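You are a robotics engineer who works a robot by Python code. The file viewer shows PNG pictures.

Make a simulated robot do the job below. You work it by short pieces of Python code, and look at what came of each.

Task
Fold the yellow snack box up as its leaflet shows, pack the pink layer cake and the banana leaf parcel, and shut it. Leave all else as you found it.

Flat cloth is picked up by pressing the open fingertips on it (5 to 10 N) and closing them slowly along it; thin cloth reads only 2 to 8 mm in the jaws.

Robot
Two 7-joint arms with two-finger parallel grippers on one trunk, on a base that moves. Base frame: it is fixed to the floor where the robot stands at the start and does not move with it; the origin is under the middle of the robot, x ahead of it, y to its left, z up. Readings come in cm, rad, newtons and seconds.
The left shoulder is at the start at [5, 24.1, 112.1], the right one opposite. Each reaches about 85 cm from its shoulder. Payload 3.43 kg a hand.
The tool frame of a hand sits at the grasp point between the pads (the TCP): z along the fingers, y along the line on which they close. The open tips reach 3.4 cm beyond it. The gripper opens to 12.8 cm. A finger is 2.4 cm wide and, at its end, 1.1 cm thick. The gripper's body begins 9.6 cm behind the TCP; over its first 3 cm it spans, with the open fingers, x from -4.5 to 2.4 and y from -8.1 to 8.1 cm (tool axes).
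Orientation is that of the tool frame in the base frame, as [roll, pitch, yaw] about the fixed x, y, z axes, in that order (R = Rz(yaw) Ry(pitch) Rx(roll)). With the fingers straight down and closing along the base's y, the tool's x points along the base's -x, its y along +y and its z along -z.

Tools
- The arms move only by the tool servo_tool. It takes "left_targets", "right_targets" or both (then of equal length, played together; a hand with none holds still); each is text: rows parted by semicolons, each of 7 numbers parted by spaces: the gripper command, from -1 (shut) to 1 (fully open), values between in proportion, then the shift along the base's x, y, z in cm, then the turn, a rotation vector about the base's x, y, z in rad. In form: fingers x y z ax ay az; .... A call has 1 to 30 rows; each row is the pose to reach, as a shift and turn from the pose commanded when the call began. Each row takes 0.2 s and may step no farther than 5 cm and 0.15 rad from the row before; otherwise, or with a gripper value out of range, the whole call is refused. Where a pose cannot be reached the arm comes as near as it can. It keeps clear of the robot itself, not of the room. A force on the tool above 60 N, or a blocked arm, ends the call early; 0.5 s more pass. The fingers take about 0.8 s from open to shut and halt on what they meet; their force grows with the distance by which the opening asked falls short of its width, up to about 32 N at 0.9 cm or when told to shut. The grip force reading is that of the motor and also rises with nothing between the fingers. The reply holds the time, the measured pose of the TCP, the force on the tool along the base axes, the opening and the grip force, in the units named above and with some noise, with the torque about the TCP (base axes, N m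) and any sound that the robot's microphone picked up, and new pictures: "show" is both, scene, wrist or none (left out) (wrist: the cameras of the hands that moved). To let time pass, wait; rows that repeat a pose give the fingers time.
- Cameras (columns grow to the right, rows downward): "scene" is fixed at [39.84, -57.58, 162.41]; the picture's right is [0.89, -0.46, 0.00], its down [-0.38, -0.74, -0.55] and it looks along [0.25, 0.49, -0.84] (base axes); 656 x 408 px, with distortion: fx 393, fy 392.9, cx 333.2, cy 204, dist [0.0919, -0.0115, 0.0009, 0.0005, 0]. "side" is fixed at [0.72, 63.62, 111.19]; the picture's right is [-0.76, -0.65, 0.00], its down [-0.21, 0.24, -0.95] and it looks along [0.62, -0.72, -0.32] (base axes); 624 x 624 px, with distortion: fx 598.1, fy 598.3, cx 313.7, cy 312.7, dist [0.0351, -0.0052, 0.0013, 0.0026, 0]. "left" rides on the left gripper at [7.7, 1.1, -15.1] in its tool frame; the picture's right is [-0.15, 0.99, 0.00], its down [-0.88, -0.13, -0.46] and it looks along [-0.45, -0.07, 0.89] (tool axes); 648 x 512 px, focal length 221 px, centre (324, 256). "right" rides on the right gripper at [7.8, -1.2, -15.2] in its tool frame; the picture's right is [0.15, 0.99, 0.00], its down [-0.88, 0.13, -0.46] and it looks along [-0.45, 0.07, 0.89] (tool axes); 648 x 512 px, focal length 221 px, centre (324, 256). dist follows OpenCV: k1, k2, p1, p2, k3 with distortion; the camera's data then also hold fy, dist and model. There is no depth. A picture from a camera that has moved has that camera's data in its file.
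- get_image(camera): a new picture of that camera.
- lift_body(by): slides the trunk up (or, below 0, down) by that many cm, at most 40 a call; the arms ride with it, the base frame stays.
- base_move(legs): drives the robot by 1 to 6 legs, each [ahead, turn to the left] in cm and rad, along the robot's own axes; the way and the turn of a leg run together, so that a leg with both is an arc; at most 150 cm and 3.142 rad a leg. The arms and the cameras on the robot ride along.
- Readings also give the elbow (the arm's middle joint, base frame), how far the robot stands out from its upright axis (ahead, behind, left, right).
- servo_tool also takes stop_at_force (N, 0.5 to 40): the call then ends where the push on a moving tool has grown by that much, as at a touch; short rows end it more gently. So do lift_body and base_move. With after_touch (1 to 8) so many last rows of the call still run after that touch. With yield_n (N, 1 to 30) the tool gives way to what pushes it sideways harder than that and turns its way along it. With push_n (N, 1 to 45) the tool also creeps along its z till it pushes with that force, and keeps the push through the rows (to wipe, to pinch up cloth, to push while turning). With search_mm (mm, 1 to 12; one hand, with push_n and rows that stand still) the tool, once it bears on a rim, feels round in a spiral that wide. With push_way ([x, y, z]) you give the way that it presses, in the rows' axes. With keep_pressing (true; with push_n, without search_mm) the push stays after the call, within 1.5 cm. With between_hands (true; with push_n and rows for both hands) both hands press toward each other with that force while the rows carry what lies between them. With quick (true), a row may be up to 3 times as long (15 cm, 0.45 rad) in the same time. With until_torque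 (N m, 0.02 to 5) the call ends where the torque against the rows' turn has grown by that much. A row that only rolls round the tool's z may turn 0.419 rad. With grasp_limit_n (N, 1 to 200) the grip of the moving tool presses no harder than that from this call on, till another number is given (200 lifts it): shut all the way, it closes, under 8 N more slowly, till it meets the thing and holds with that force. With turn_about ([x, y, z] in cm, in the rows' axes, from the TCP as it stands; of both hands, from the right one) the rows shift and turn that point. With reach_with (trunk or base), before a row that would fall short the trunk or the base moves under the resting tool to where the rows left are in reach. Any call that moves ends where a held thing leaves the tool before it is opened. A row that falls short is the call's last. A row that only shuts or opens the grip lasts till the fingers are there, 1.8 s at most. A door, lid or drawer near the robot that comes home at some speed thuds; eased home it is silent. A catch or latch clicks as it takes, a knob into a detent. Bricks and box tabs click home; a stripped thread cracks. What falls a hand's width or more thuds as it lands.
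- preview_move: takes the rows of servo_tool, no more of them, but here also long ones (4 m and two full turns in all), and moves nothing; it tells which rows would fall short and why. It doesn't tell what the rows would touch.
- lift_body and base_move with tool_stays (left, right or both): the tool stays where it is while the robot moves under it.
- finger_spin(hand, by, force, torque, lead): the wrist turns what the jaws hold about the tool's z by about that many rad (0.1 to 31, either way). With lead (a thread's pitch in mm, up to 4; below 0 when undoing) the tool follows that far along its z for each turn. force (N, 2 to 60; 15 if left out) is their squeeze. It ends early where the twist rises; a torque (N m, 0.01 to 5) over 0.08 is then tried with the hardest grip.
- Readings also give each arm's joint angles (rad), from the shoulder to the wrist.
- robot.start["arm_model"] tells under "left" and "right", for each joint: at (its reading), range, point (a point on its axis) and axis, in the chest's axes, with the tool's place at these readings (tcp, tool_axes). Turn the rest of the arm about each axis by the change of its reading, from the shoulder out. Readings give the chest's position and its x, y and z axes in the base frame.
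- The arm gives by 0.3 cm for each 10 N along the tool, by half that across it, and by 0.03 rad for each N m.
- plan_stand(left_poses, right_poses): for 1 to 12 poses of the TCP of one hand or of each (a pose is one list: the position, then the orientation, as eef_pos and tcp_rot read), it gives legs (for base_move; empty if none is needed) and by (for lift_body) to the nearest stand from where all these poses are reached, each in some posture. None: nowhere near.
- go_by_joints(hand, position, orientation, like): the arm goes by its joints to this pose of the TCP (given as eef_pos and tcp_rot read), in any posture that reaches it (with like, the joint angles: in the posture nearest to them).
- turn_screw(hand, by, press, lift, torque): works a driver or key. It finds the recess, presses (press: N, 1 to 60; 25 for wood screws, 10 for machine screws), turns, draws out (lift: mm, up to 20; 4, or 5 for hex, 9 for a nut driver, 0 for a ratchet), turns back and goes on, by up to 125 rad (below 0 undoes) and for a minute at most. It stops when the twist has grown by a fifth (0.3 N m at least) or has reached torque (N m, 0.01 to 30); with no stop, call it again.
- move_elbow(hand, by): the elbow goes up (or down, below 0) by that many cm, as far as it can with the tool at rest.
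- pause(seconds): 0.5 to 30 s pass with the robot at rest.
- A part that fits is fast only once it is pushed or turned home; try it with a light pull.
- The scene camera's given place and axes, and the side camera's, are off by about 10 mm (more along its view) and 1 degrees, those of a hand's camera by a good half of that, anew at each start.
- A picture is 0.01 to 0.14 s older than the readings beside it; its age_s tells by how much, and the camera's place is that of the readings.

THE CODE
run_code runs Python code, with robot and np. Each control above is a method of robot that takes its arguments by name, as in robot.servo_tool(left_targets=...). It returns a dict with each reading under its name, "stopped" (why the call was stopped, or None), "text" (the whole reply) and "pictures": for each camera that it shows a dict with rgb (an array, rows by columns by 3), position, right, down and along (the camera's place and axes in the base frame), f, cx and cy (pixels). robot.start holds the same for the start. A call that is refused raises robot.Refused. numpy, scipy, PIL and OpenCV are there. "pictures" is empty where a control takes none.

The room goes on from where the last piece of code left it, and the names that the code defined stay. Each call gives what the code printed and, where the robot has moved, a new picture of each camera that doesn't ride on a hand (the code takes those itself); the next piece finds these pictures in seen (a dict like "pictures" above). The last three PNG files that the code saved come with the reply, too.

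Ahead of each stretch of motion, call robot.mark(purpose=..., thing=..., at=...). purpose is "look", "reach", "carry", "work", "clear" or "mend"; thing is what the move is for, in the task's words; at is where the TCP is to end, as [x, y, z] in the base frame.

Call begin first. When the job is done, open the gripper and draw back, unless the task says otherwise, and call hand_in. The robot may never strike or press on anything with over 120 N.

Request:
begin()

```text
The code runs in /workdir/runs/start0.
time: 0.0
left_eef_pos: [43.52, 6.97, 98.35]
left_tcp_rot: [3.14, -0.001, 3.141]
left_wrist_force: [-0.1, -0.4, -0.2]
left_moment: [-0.02, -0.04, 0.02]
left_gripper_width: 12.79
left_gripper_force: 0.1
left_joint angles: [1.691, 0.415, -1.41, 1.7, -1.431, 1.763, -1.834]
left_elbow: [34.03, 34.58, 116.0]
right_eef_pos: [38.7, -32.94, 102.46]
right_tcp_rot: [-3.141, -0.001, 3.141]
right_wrist_force: [0.8, -0.3, -0.4]
right_moment: [0.0, -0.02, -0.04]
right_gripper_width: 12.79
right_gripper_force: 0.1
right_joint angles: [-0.401, 2.155, 0.579, 1.951, -1.037, 1.468, -2.505]
right_elbow: [13.67, -49.3, 127.93]
trunk travel left (down, up): [-29.2, 10.9]
robot x, y, heading: [-0.37, 0.27, -0.002]
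stands out: [48.0, 28.0, 40.9, 56.8]
chest position: [0.02, -0.03, 112.12]
chest axes: [[1.0, 0.0, 0.0], [0.0, 1.0, 0.0], [0.0, 0.0, 1.0]]
at 0 s; pictures: scene, side
```

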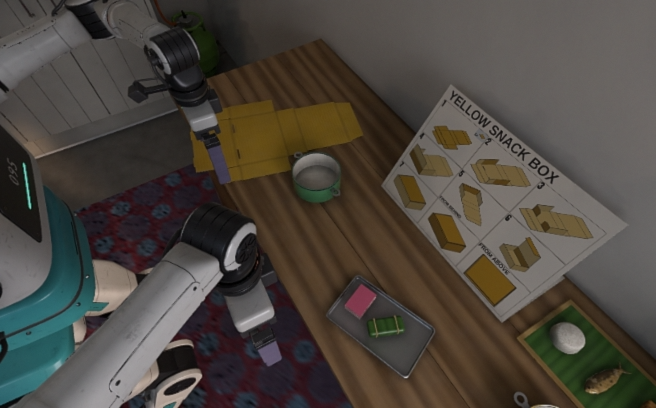

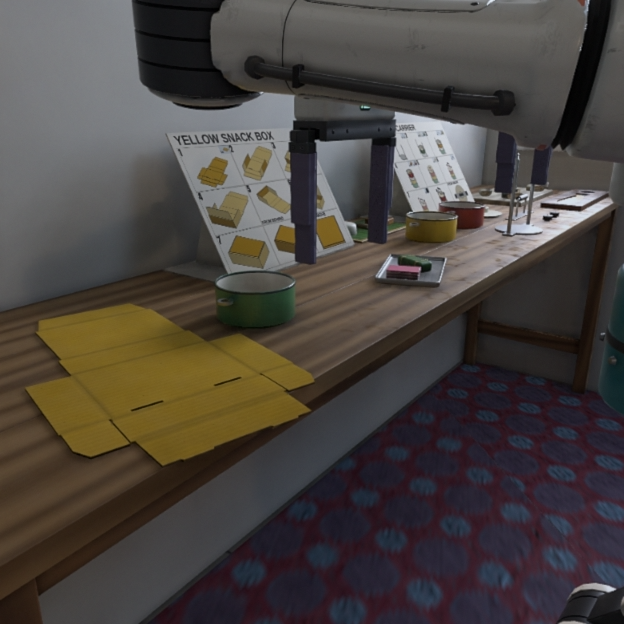

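```python
from PIL import Image
import cv2, json
print(robot.start.keys())
print(robot.start['text'])
print(robot.start['arm_model'])
P={}
for c in ['scene','side','left','right']:
    r=robot.get_image(camera=c)
    P[c]=r['pictures'][c]
    print(c,{k:v for k,v in P[c].items() if k!='rgb'})
def save(img,name,box=None,s=1):
    im=Image.fromarray(np.asarray(img).astype(np.uint8))
    if box: im=im.crop(box)
    if s!=1: im=im.resize((int(im.width*s),int(im.height*s)),Image.LANCZOS)
    im.save(name)
save(P['left']['rgb'],'l.png',s=2);save(P['right']['rgb'],'r.png',s=2)
save(P['scene']['rgb'],'leaf.png',(370,70,640,330),5)
```

```text
dict_keys(['stopped', 'text', 'time', 'left_eef_pos', 'left_tcp_rot', 'left_wrist_force', 'left_moment', 'left_gripper_width', 'left_gripper_force', 'left_joint angles', 'left_elbow', 'right_eef_pos', 'right_tcp_rot', 'right_wrist_force', 'right_moment', 'right_gripper_width', 'right_gripper_force', 'right_joint angles', 'right_elbow', 'trunk travel left (down, up)', 'robot x, y, heading', 'stands out', 'chest position', 'chest axes', 'pictures', 'arm_model'])
time: 0.0
left_eef_pos: [43.52, 6.97, 98.35]
left_tcp_rot: [3.14, -0.001, 3.141]
left_wrist_force: [-0.1, -0.4, -0.2]
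left_moment: [-0.02, -0.04, 0.02]
left_gripper_width: 12.79
left_gripper_force: 0.1
left_joint angles: [1.691, 0.415, -1.41, 1.7, -1.431, 1.763, -1.834]
left_elbow: [34.03, 34.58, 116.0]
right_eef_pos: [38.7, -32.94, 102.46]
right_tcp_rot: [-3.141, -0.001, 3.141]
right_wrist_force: [0.8, -0.3, -0.4]
right_moment: [0.0, -0.02, -0.04]
right_gripper_width: 12.79
right_gripper_force: 0.1
right_joint angles: [-0.401, 2.155, 0.579, 1.951, -1.037, 1.468, -2.505]
right_elbow: [13.67, -49.3, 127.93]
trunk travel left (down, up): [-29.2, 10.9]
robot x, y, heading: [-0.37, 0.27, -0.002]
stands out: [48.0, 28.0, 40.9, 56.8]
chest position: [0.02, -0.03, 112.12]
chest axes: [[1.0, 0.0, 0.0], [0.0, 1.0, 0.0], [0.0, 0.0, 1.0]]
{'left': {'at': [1.69192, 0.41539, -1.41092, 1.69978, -1.43152, 1.76208, -1.83469], 'range': [[-1.15192, 2.96706], [-0.40143, 2.56563], [-2.56563, 2.56563], [0.03491, 2.51327], [-2.86234, 2.86234], [-2.00713, 2.00713], [-3.00197, 3.00197]], 'point': [[5.0, 17.67, 0.0], [5.0, 24.11, 0.0], [13.45, 27.87, 1.03], [33.91, 34.82, 3.84], [38.27, 26.29, 5.94], [43.5, 6.95, 9.82], [43.5, 6.95, 4.32]], 'axis': [[0.0, -1.0, 0.0], [-0.1208, 0.0, 0.9927], [-0.9083, -0.4035, -0.1105], [0.183, -0.1456, -0.9723], [-0.2563, 0.9477, -0.1902], [0.9653, 0.261, -0.0001], [0.0001, 0.0001, 1.0]], 'slides': [False, False, False, False, False, False, False], 'tcp': [43.49, 6.95, -13.78], 'tool_axes': [[-1.0, -0.0002, 0.0001], [-0.0002, 1.0, -0.0001], [-0.0001, -0.0001, -1.0]]}, 'right': {'at': [-0.40143, 2.15618, 0.57893, 1.95215, -1.0369, 1.46712, -2.50437], 'range': [[-1.15192, 2.96706], [-0.40143, 2.56563], [-2.56563, 2.56563], [0.03491, 2.51327], [-2.86234, 2.86234], [-2.00713, 2.00713], [-3.00197, 3.00197]], 'point': [[5.0, -17.68, 0.0], [5.0, -24.12, 0.0], [7.01, -31.87, 4.73], [13.59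, -49.35, 15.95], [22.38, -45.0, 15.97], [38.7, -32.95, 13.87], [38.71, -32.95, 8.37]], 'axis': [[0.0, -1.0, 0.0], [-0.9205, 0.0, 0.3907], [0.2159, -0.8335, 0.5086], [-0.231, 0.4625, 0.856], [0.8002, 0.5907, -0.1032], [-0.594, 0.8045, -0.0005], [0.0006, -0.0001, -1.0]], 'slides': [False, False, False, False, False, False, False], 'tcp': [38.72, -32.95, -9.73], 'tool_axes': [[-1.0, 0.0012, -0.0006], [0.0012, 1.0, -0.0001], [0.0006, -0.0001, -1.0]]}}
scene {'position': array([ 39.84, -57.58, 162.41]), 'right': array([ 0.89 , -0.456,  0.   ]), 'down': array([-0.3808, -0.7433, -0.55  ]), 'along': array([ 0.2508,  0.4895, -0.8352]), 'f': 393.0, 'cx': 333.2, 'cy': 204.0, 'fy': 392.9, 'dist': array([ 0.0919, -0.0115,  0.0009,  0.0005,  0.    ]), 'model': 'radial', 'age_s': 0.066}
side {'position': array([  0.72,  63.62, 111.19]), 'right': array([-0.7571, -0.6533,  0.    ]), 'down': array([-0.2063,  0.2391, -0.9488]), 'along': array([ 0.6199, -0.7184, -0.3158]), 'f': 598.1, 'cx': 313.7, 'cy': 312.7, 'fy': 598.3, 'dist': array([ 0.0351, -0.0052,  0.0013,  0.0026,  0.    ]), 'model': 'radial', 'age_s': 0.072}
left {'position': array([ 35.94,   8.03, 113.5 ]), 'right': array([ 1.468e-01,  9.892e-01, -3.000e-04]), 'down': array([ 0.8804, -0.1305,  0.4558]), 'along': array([ 0.4508, -0.0672, -0.8901]), 'f': 221.0, 'cx': 324.0, 'cy': 256.0, 'age_s': 0.096}
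right {'position': array([ 30.91, -34.12, 117.65]), 'right': array([-1.451e-01,  9.894e-01, -5.000e-04]), 'down': array([0.8806, 0.1294, 0.4558]), 'along': array([ 0.451 ,  0.0656, -0.8901]), 'f': 221.0, 'cx': 324.0, 'cy': 256.0, 'age_s': 0.094}
at 0 s; pictures: l.png, r.png, leaf.png
```

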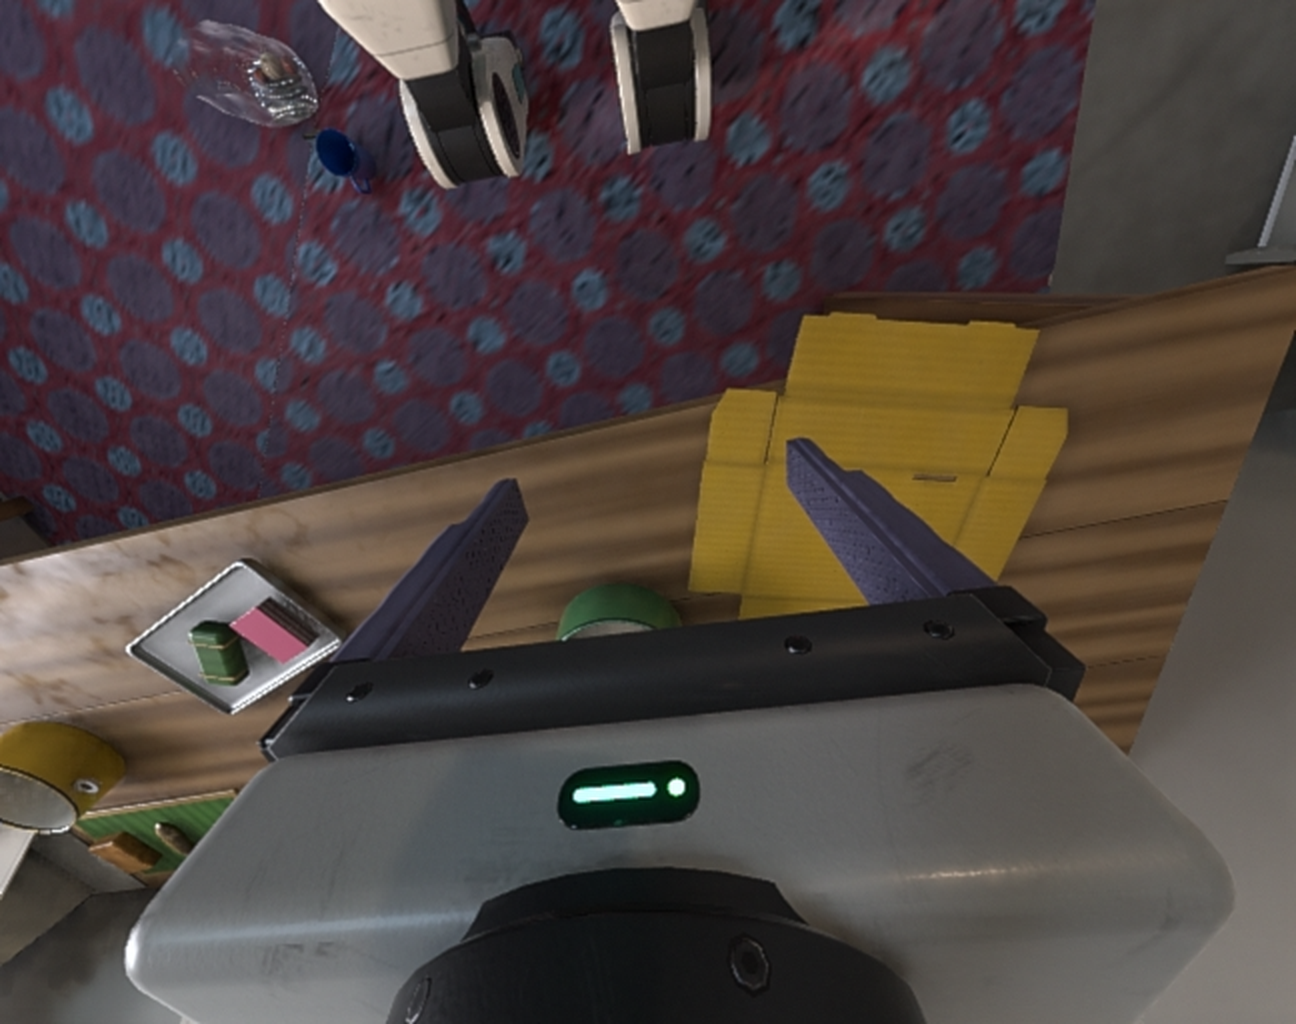

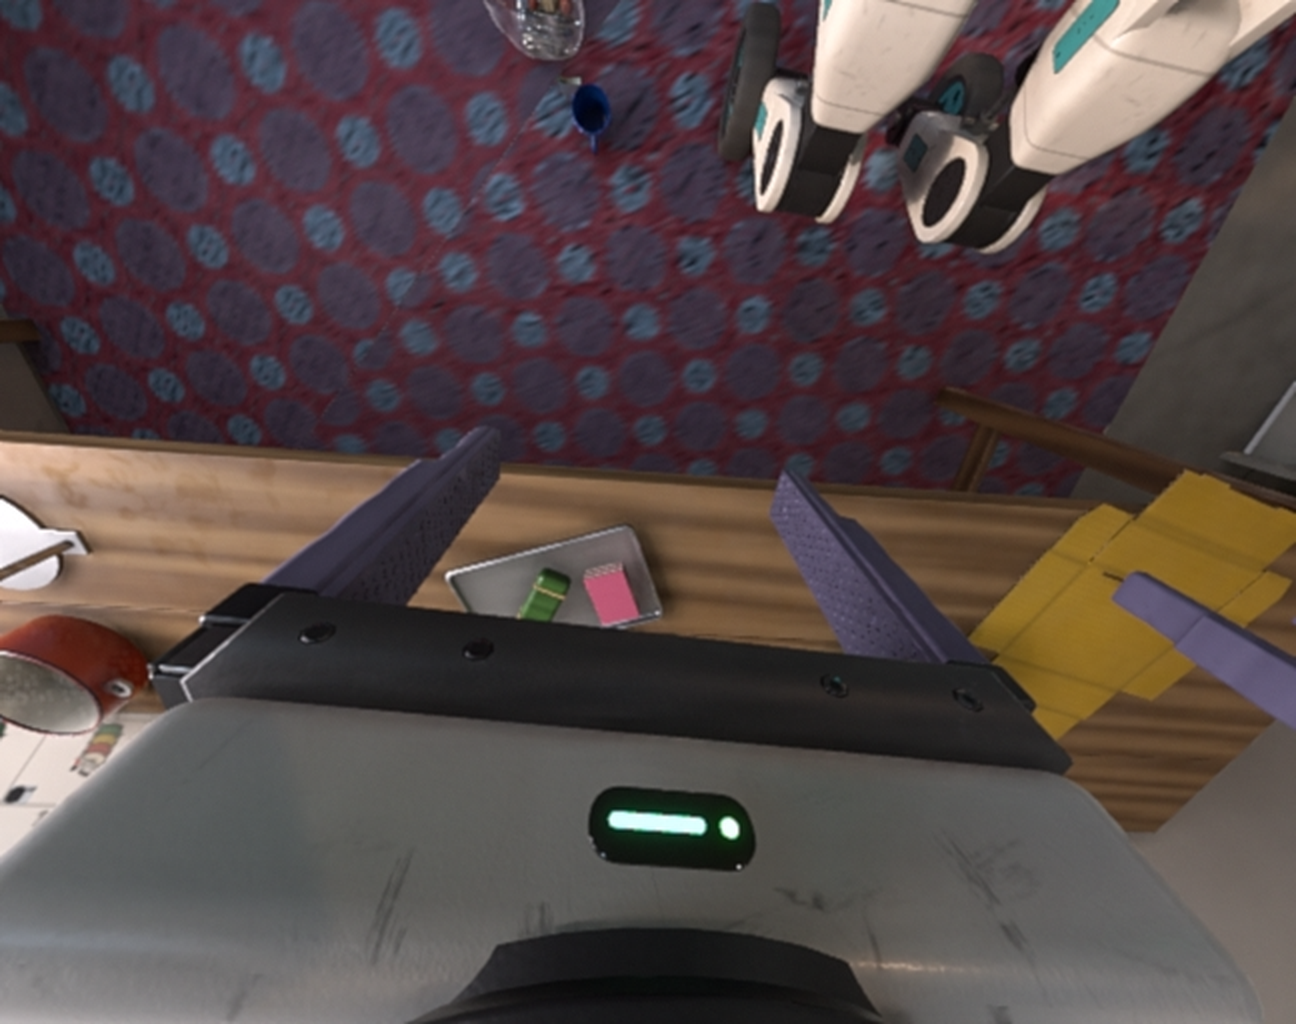

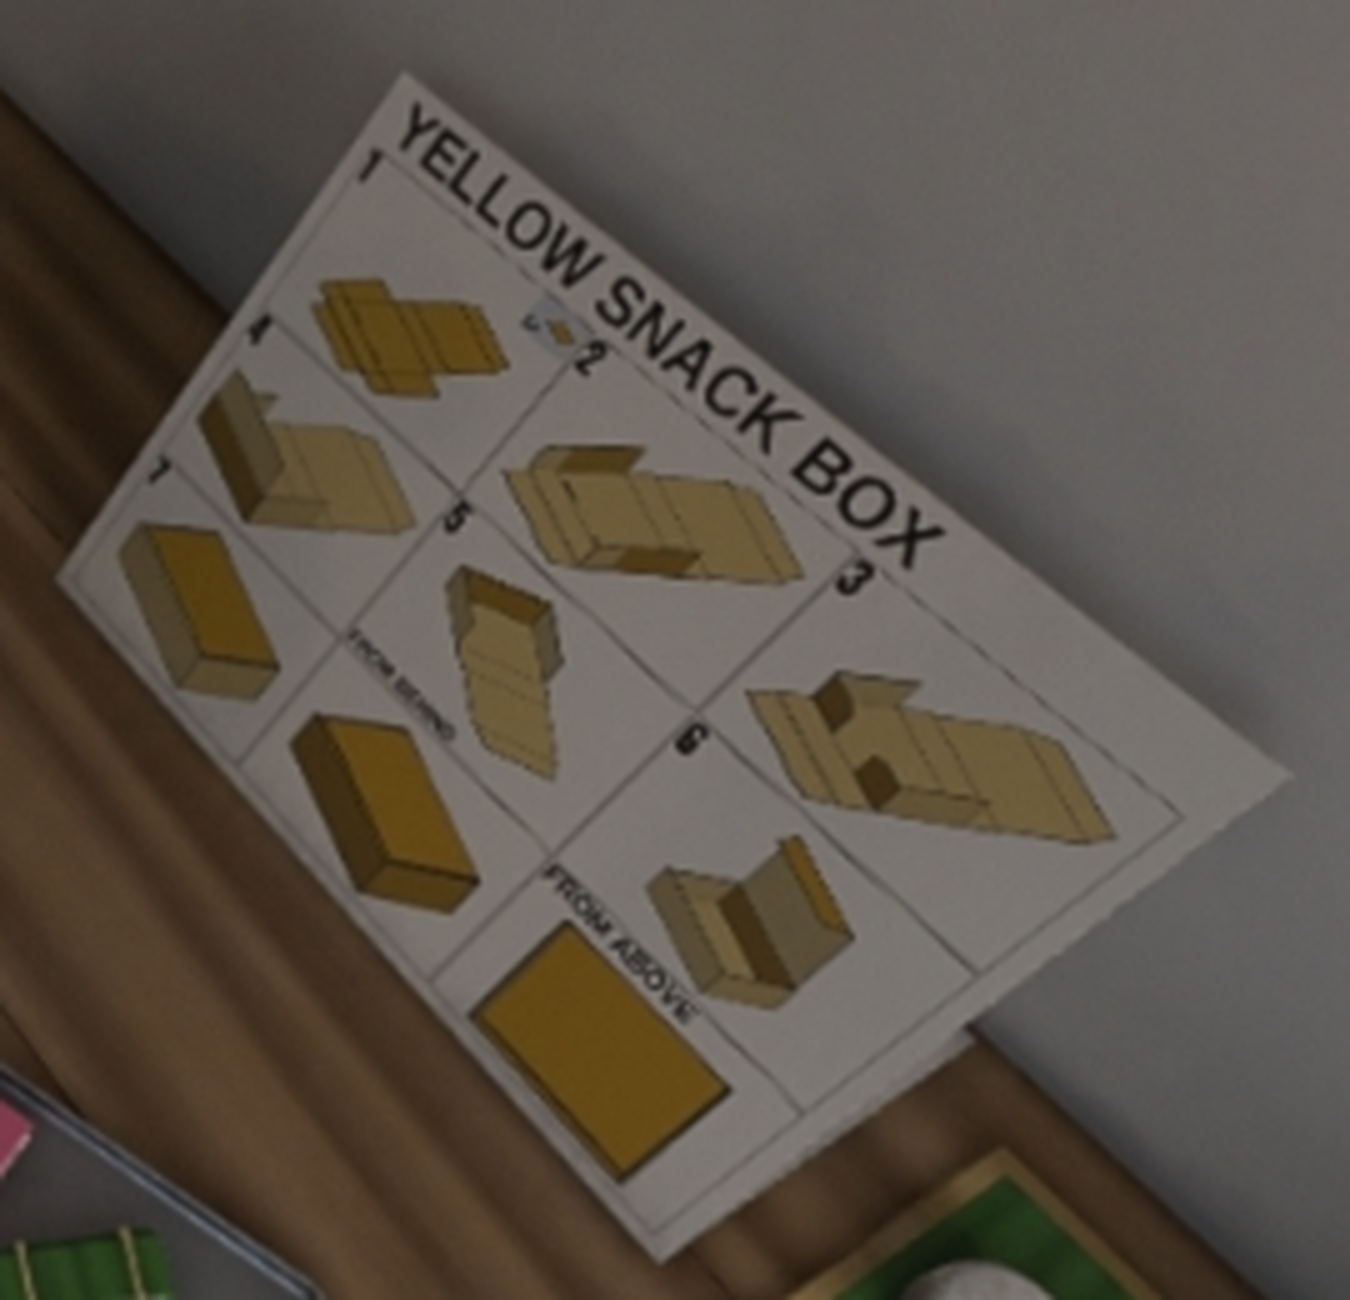

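```python
def avg(c,n=8):
    ims=[];
    for i in range(n):
        p=robot.get_image(camera=c)['pictures'][c]; ims.append(p['rgb'].astype(float))
    p=dict(p); p['rgb']=np.mean(ims,0); return p
A={c:avg(c,10) for c in ['scene','side','left','right']}
def bright(x,g=1.0,gam=0.75): return np.clip(255*(np.clip(x*g,0,255)/255)**gam,0,255)
src=np.float32([[370+405/5,70+70/5],[370+1293/5,70+773/5],[370+662/5,70+1262/5],[370+55/5,70+578/5]])-0.5
W,H=1400,1200
M=cv2.getPerspectiveTransform(src,np.float32([[0,0],[W,0],[W,H],[0,H]]))
save(cv2.warpPerspective(bright(A['scene']['rgb'],1.7,0.9).astype(np.float32),M,(W,H),flags=cv2.INTER_LANCZOS4).clip(0,255),'leaf.png')
save(bright(A['side']['rgb'],1.3),'leaf2.png',(160,120,360,280),7)
save(bright(A['side']['rgb'],1.3),'blank.png',(10,280,330,480),4.5)
```

```text
at 0 s; pictures: leaf.png, leaf2.png, blank.png
```

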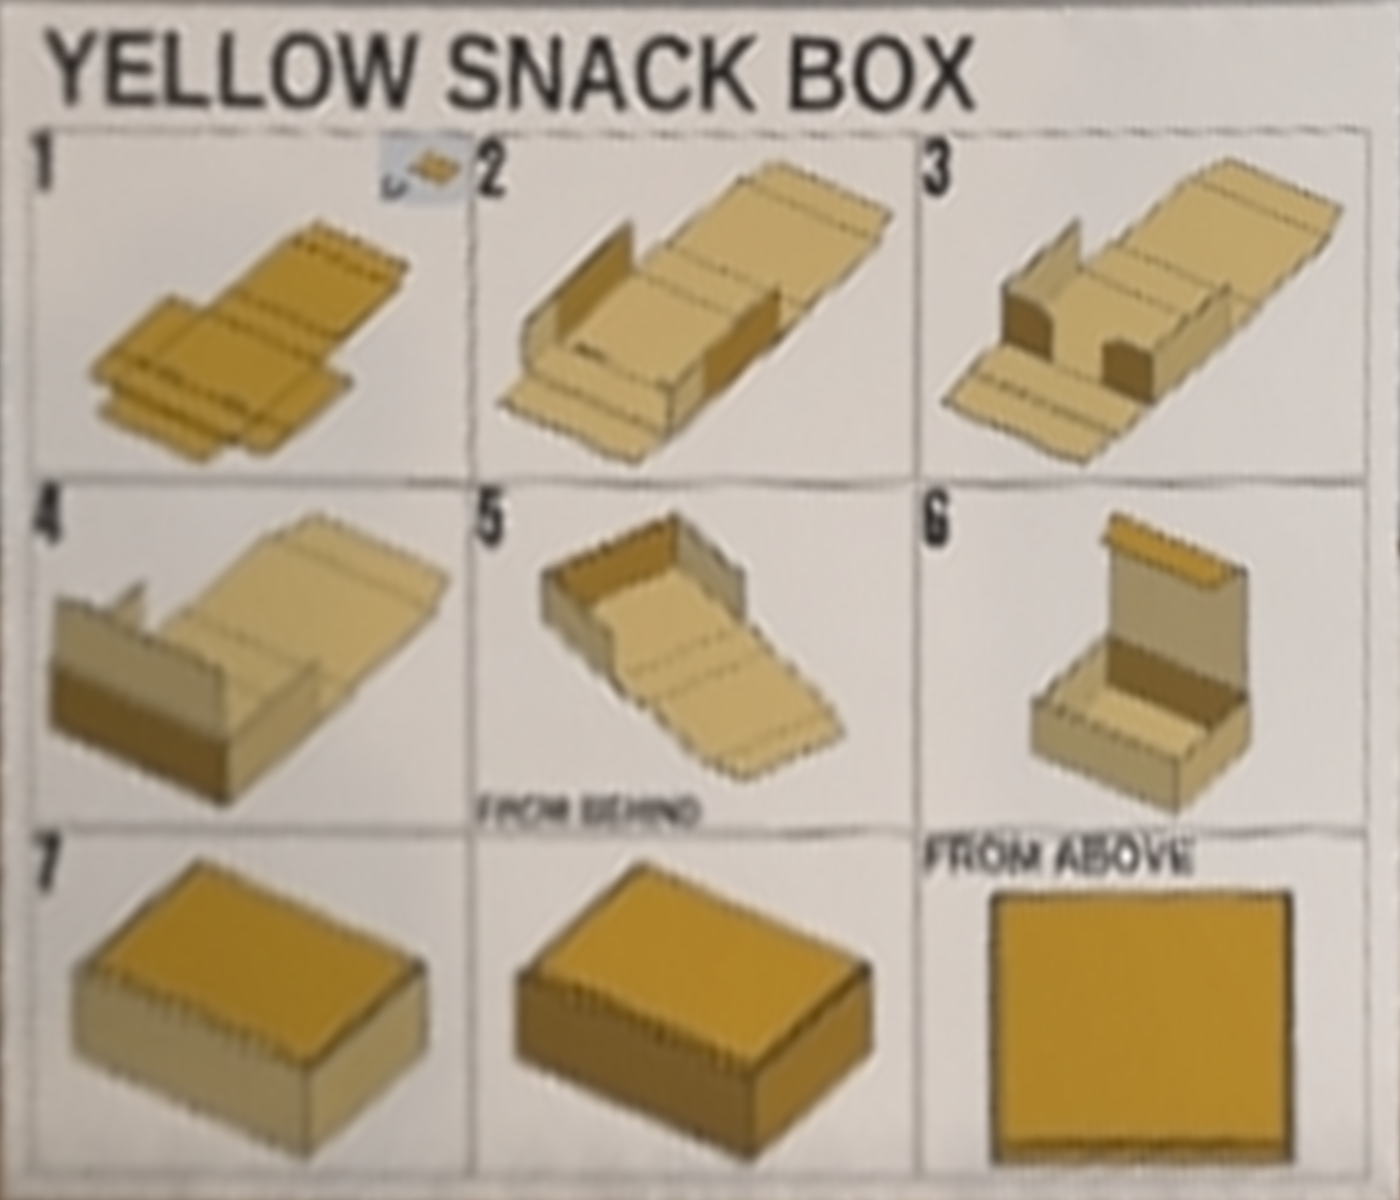

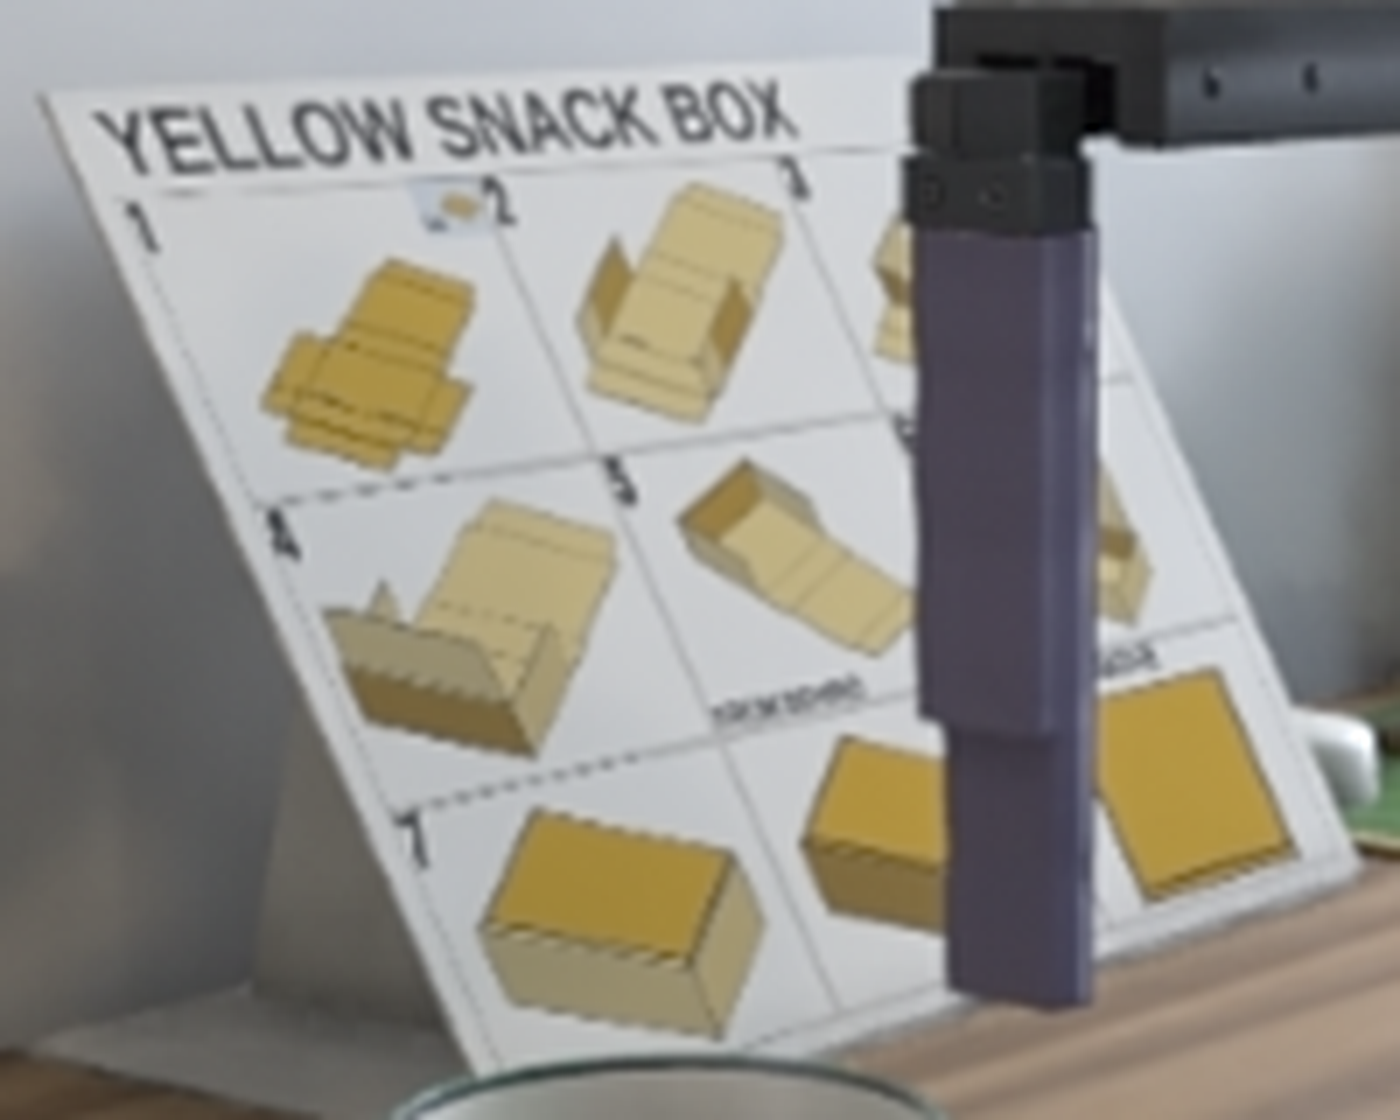

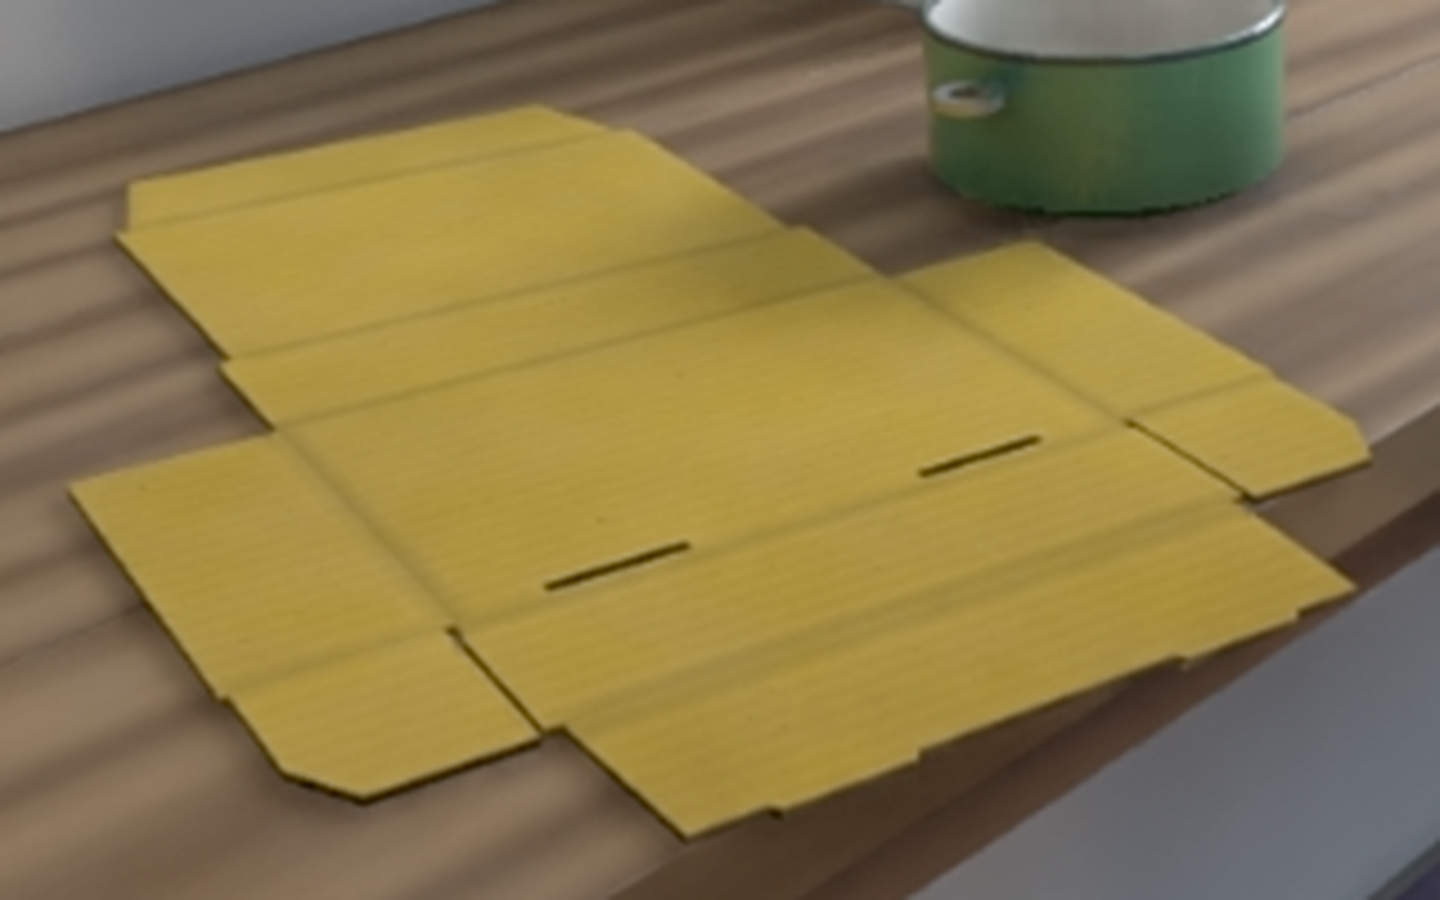

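```python
from scipy.spatial.transform import Rotation as Rot
from scipy.optimize import least_squares
np.set_printoptions(precision=3,suppress=True,linewidth=160)
def KD(p):
    K=np.array([[p['f'],0,p['cx']],[0,p.get('fy',p['f']),p['cy']],[0,0,1.]]); D=np.array(p.get('dist',np.zeros(5)),float); return K,D
def RC(p):
    R=np.array([p['right'],p['down'],p['along']],float); U,_,Vt=np.linalg.svd(R); return U@Vt
def ray(p,u,v):
    K,D=KD(p); x=cv2.undistortPoints(np.array([[[u,v]]],float),K,D)[0,0]
    d=RC(p).T@np.array([x[0],x[1],1]); return np.array(p['position'],float),d/np.linalg.norm(d)
def proj(p,X):
    K,D=KD(p); X=np.atleast_2d(np.array(X,float)); Y=(X-p['position'])@RC(p).T
    x=Y[:,0]/Y[:,2]; y=Y[:,1]/Y[:,2]; r2=x*x+y*y; k=1+D[0]*r2+D[1]*r2*r2
    xd=x*k+2*D[2]*x*y+D[3]*(r2+2*x*x); yd=y*k+D[2]*(r2+2*y*y)+2*D[3]*x*y
    return np.stack([K[0,0]*xd+K[0,2],K[1,1]*yd+K[1,2]],1)
def onz(p,u,v,z):
    o,d=ray(p,u,v); return o+d*(z-o[2])/d[2]
def tri(obs):
    Am=np.zeros((3,3));b=np.zeros(3)
    for p,u,v in obs:
        o,d=ray(p,u,v); Q=np.eye(3)-np.outer(d,d); Am+=Q;b+=Q@o
    X=np.linalg.solve(Am,b); return X,[np.round(proj(p,X)[0]-[u,v],1) for p,u,v in obs]
S=lambda x,y:(A['side'],10+x/4.5-.5,280+y/4.5-.5)
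L=lambda x,y:(A['left'],x/2-.5,y/2-.5)
for n,o in {'innerL':[S(685,838),L(1039,330)],'innerR':[S(1355,590),L(803,316)],'sideRback':[S(1035,240),L(689,590)],'slotL':[S(547,586),L(955,479)],'earR':[S(1255,497),L(776,392)]}.items():
    print(n,tri(o))
save(bright(A['scene']['rgb'],1.7),'a.png',(180,80,380,220),7)
save(bright(A['left']['rgb'],1.1),'b.png',(330,140,550,320),6)
save(bright(A['right']['rgb'],1.1),'c.png',(470,220,648,380),7)
```

```text
innerL (array([43.173, 35.618, 79.471]), [array([4.9, 2.9]), array([2.8, 2.7])])
innerR (array([39.604, 18.573, 79.854]), [array([3. , 0.9]), array([1.5, 2. ])])
sideRback (array([61.892,  8.366, 80.471]), [array([4.2, 2.6]), array([2.3, 3.2])])
slotL (array([54.294, 31.541, 79.746]), [array([5.1, 3.8]), array([3.2, 3.2])])
earR (array([44.648, 16.647, 80.009]), [array([3.6, 1.3]), array([1.9, 2.4])])
at 0 s; pictures: a.png, b.png, c.png
```

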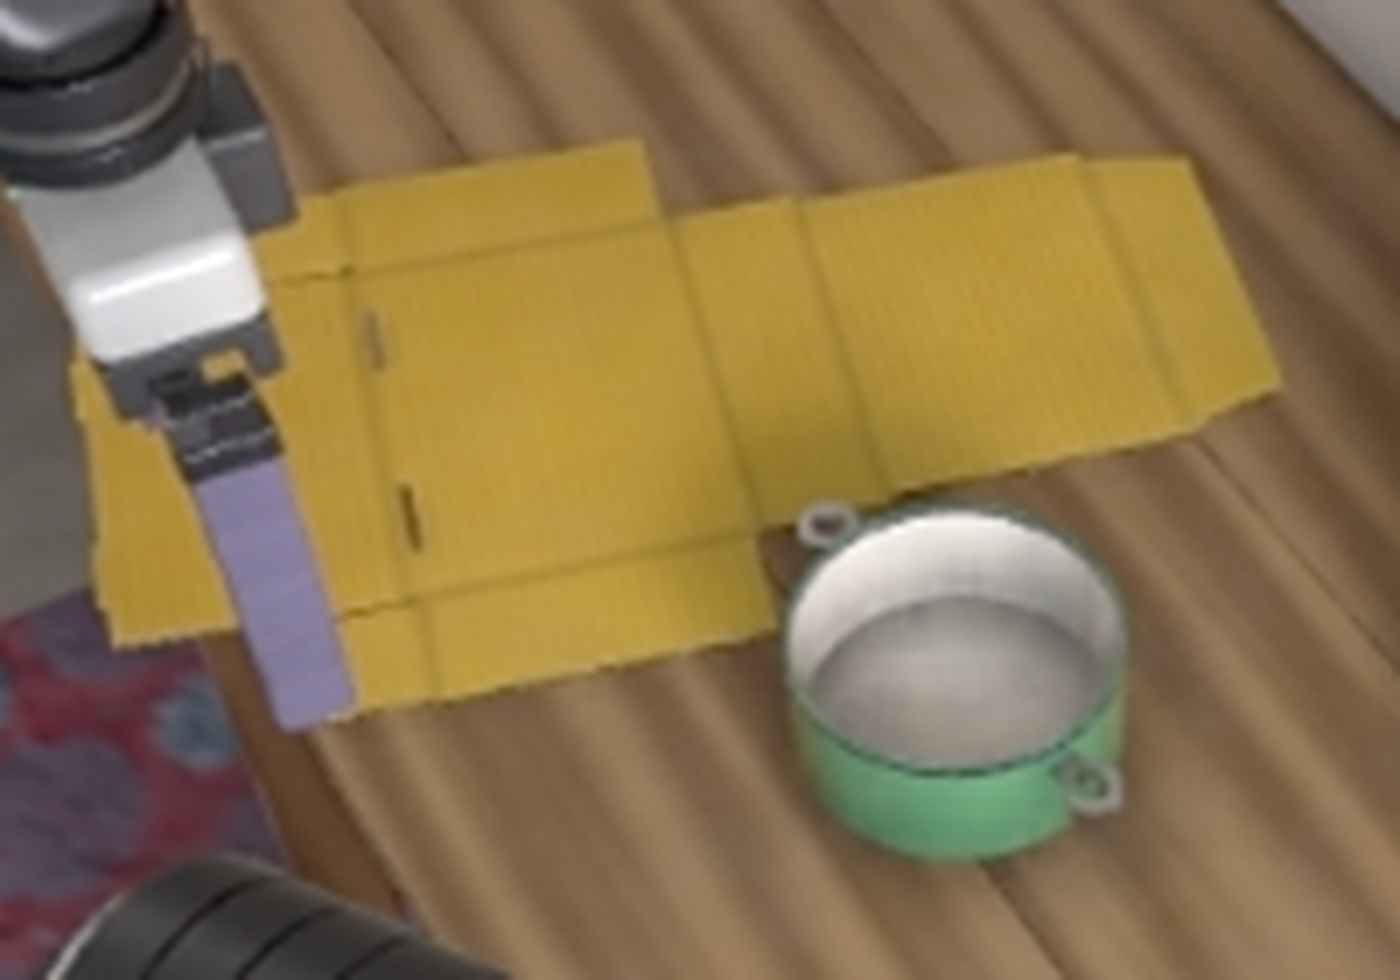

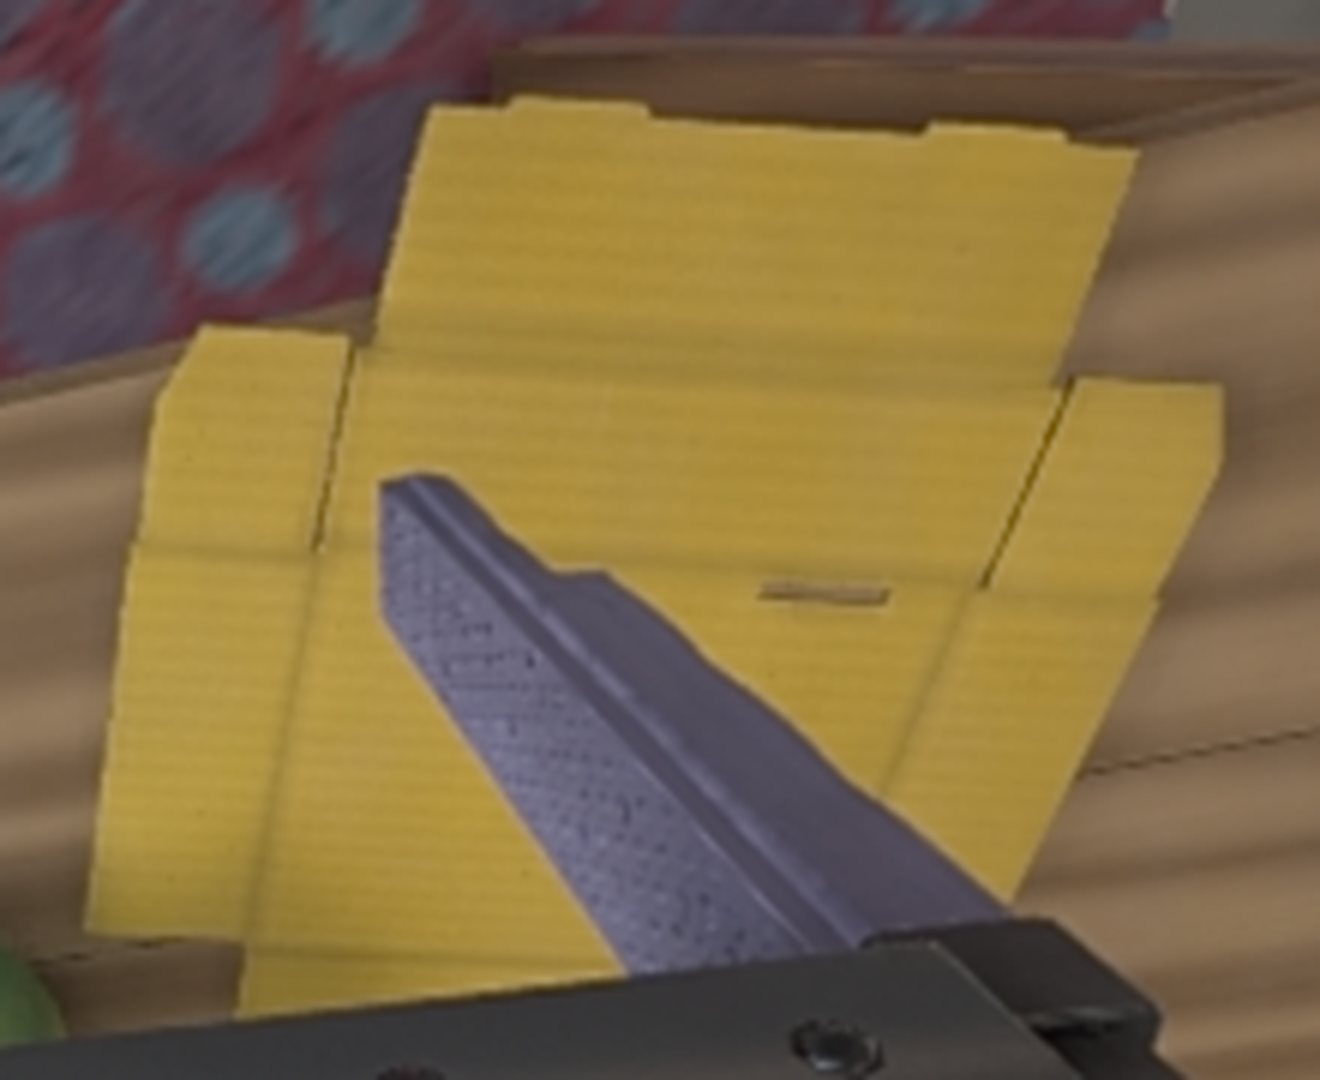

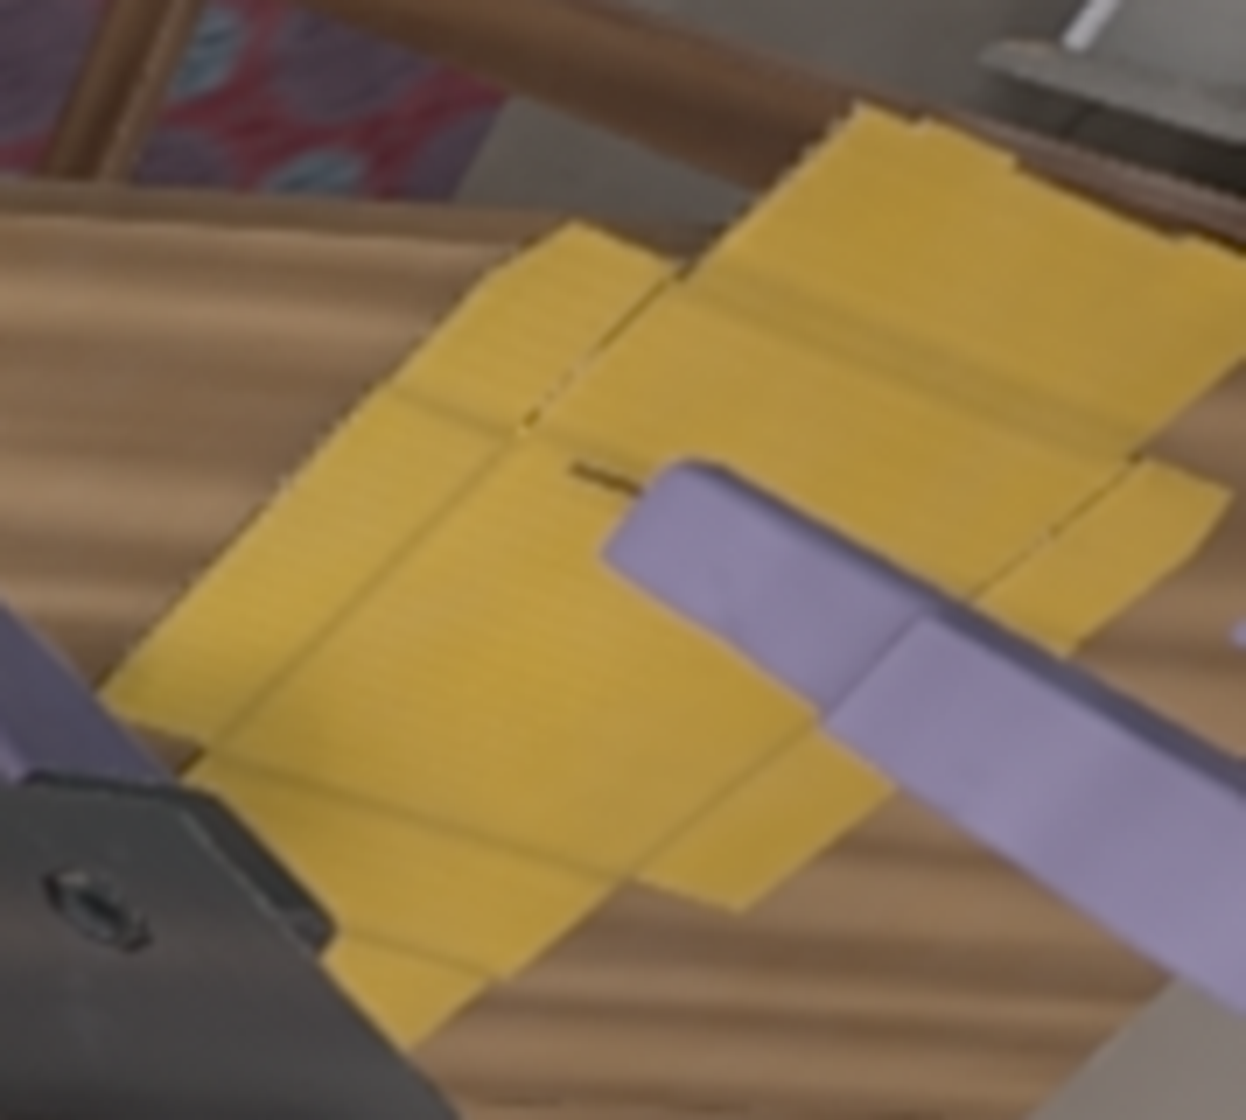

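```python
def tile(items,name,cols=2):
    ims=[]
    for img,box,s in items:
        im=Image.fromarray(np.asarray(img).astype(np.uint8)).crop(box); ims.append(im.resize((int(im.width*s),int(im.height*s)),Image.LANCZOS))
    w=max(i.width for i in ims);h=max(i.height for i in ims);rows=(len(ims)+cols-1)//cols
    T=Image.new('RGB',(w*cols,h*rows))
    for k,i in enumerate(ims): T.paste(i,((k%cols)*w,(k//cols)*h))
    T.save(name)
B={c:bright(A[c]['rgb'],1.5 if c in('scene','side') else 1.1) for c in A}
tile([(B['side'],(285,215,345,275),10),(B['side'],(350,200,410,260),10),(B['side'],(490,150,550,210),10),(B['scene'],(240,320,300,380),10)],'a.png')
tile([(B['left'],(220,225,280,285),10),(B['left'],(380,205,440,265),10),(B['right'],(205,200,265,260),10),(B['right'],(370,220,430,280),10)],'b.png')
tile([(B['scene'],(320,265,440,385),6),(B['side'],(365,220,455,310),8),(B['left'],(55,260,175,380),6),(B['right'],(215,230,335,350),6)],'c.png')
def tipc(pos,rot,w=12.8):
    R=Rot.from_euler('xyz',rot).as_matrix()
    return {(sx,sy,o):np.array(pos)+R@np.array([sx*1.2,sy*(w/2+o*1.1),3.4]) for sx in(-1,1) for sy in(-1,1) for o in (0,1)}
st=robot.start
for h in['left','right']:
    T=tipc(st[h+'_eef_pos'],st[h+'_tcp_rot'])
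    for k,X in T.items(): print(h,k,X,proj(A['side'],X)[0],proj(A['scene'],X)[0],proj(A[h],X)[0],proj(A['right'],X)[0])
```

```text
left (-1, -1, 0) [44.713  0.575 94.939] [374.465 245.42 ] [231.247 167.385] [259.936 258.495] [572.849 304.428]
left (-1, -1, 1) [44.712 -0.525 94.937] [379.35  244.098] [232.955 170.951] [248.742 259.979] [565.07  303.439]
left (-1, 1, 0) [44.72  13.375 94.959] [309.453 263.001] [212.639 128.723] [396.356 240.413] [660.622 315.584]
left (-1, 1, 1) [44.721 14.475 94.961] [303.051 264.731] [211.139 125.622] [408.636 238.785] [667.937 316.513]
left (1, -1, 0) [42.313  0.576 94.941] [389.953 247.964] [220.51  171.313] [252.546 235.166] [585.411 289.436]
left (1, -1, 1) [42.312 -0.524 94.939] [394.779 246.59 ] [222.168 174.932] [240.772 236.818] [577.359 288.37 ]
left (1, 1, 0) [42.32  13.376 94.961] [325.57  266.293] [202.444 132.101] [396.404 214.98 ] [676.165 301.452]
left (1, 1, 1) [42.321 14.476 94.963] [319.213 268.102] [200.988 128.959] [409.386 213.158] [683.719 302.452]
right (-1, -1, 0) [ 39.893 -39.343  99.063] [535.984 187.694] [280.007 340.869] [253.502 242.503] [253.502 242.503]
right (-1, -1, 1) [ 39.892 -40.443  99.063] [538.528 187.096] [282.749 347.508] [241.329 240.892] [241.329 240.892]
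right (-1, 1, 0) [ 39.9   -26.543  99.055] [503.285 195.371] [251.326 272.265] [388.957 260.424] [388.957 260.424]
right (-1, 1, 1) [ 39.901 -25.443  99.054] [500.179 196.1  ] [249.099 267.005] [400.09  261.897] [400.09  261.897]
right (1, -1, 0) [ 37.493 -39.341  99.065] [550.34  188.724] [265.461 348.448] [253.544 217.386] [253.544 217.386]
right (1, -1, 1) [ 37.492 -40.441  99.066] [552.815 188.109] [268.093 355.242] [240.68  215.588] [240.68  215.588]
right (1, 1, 0) [ 37.5   -26.541  99.057] [518.483 196.641] [237.905 278.357] [396.335 237.346] [396.335 237.346]
right (1, 1, 1) [ 37.501 -25.441  99.057] [515.451 197.394] [235.764 272.992] [408.042 238.982] [408.042 238.982]
at 0 s; pictures: a.png, b.png, c.png
```

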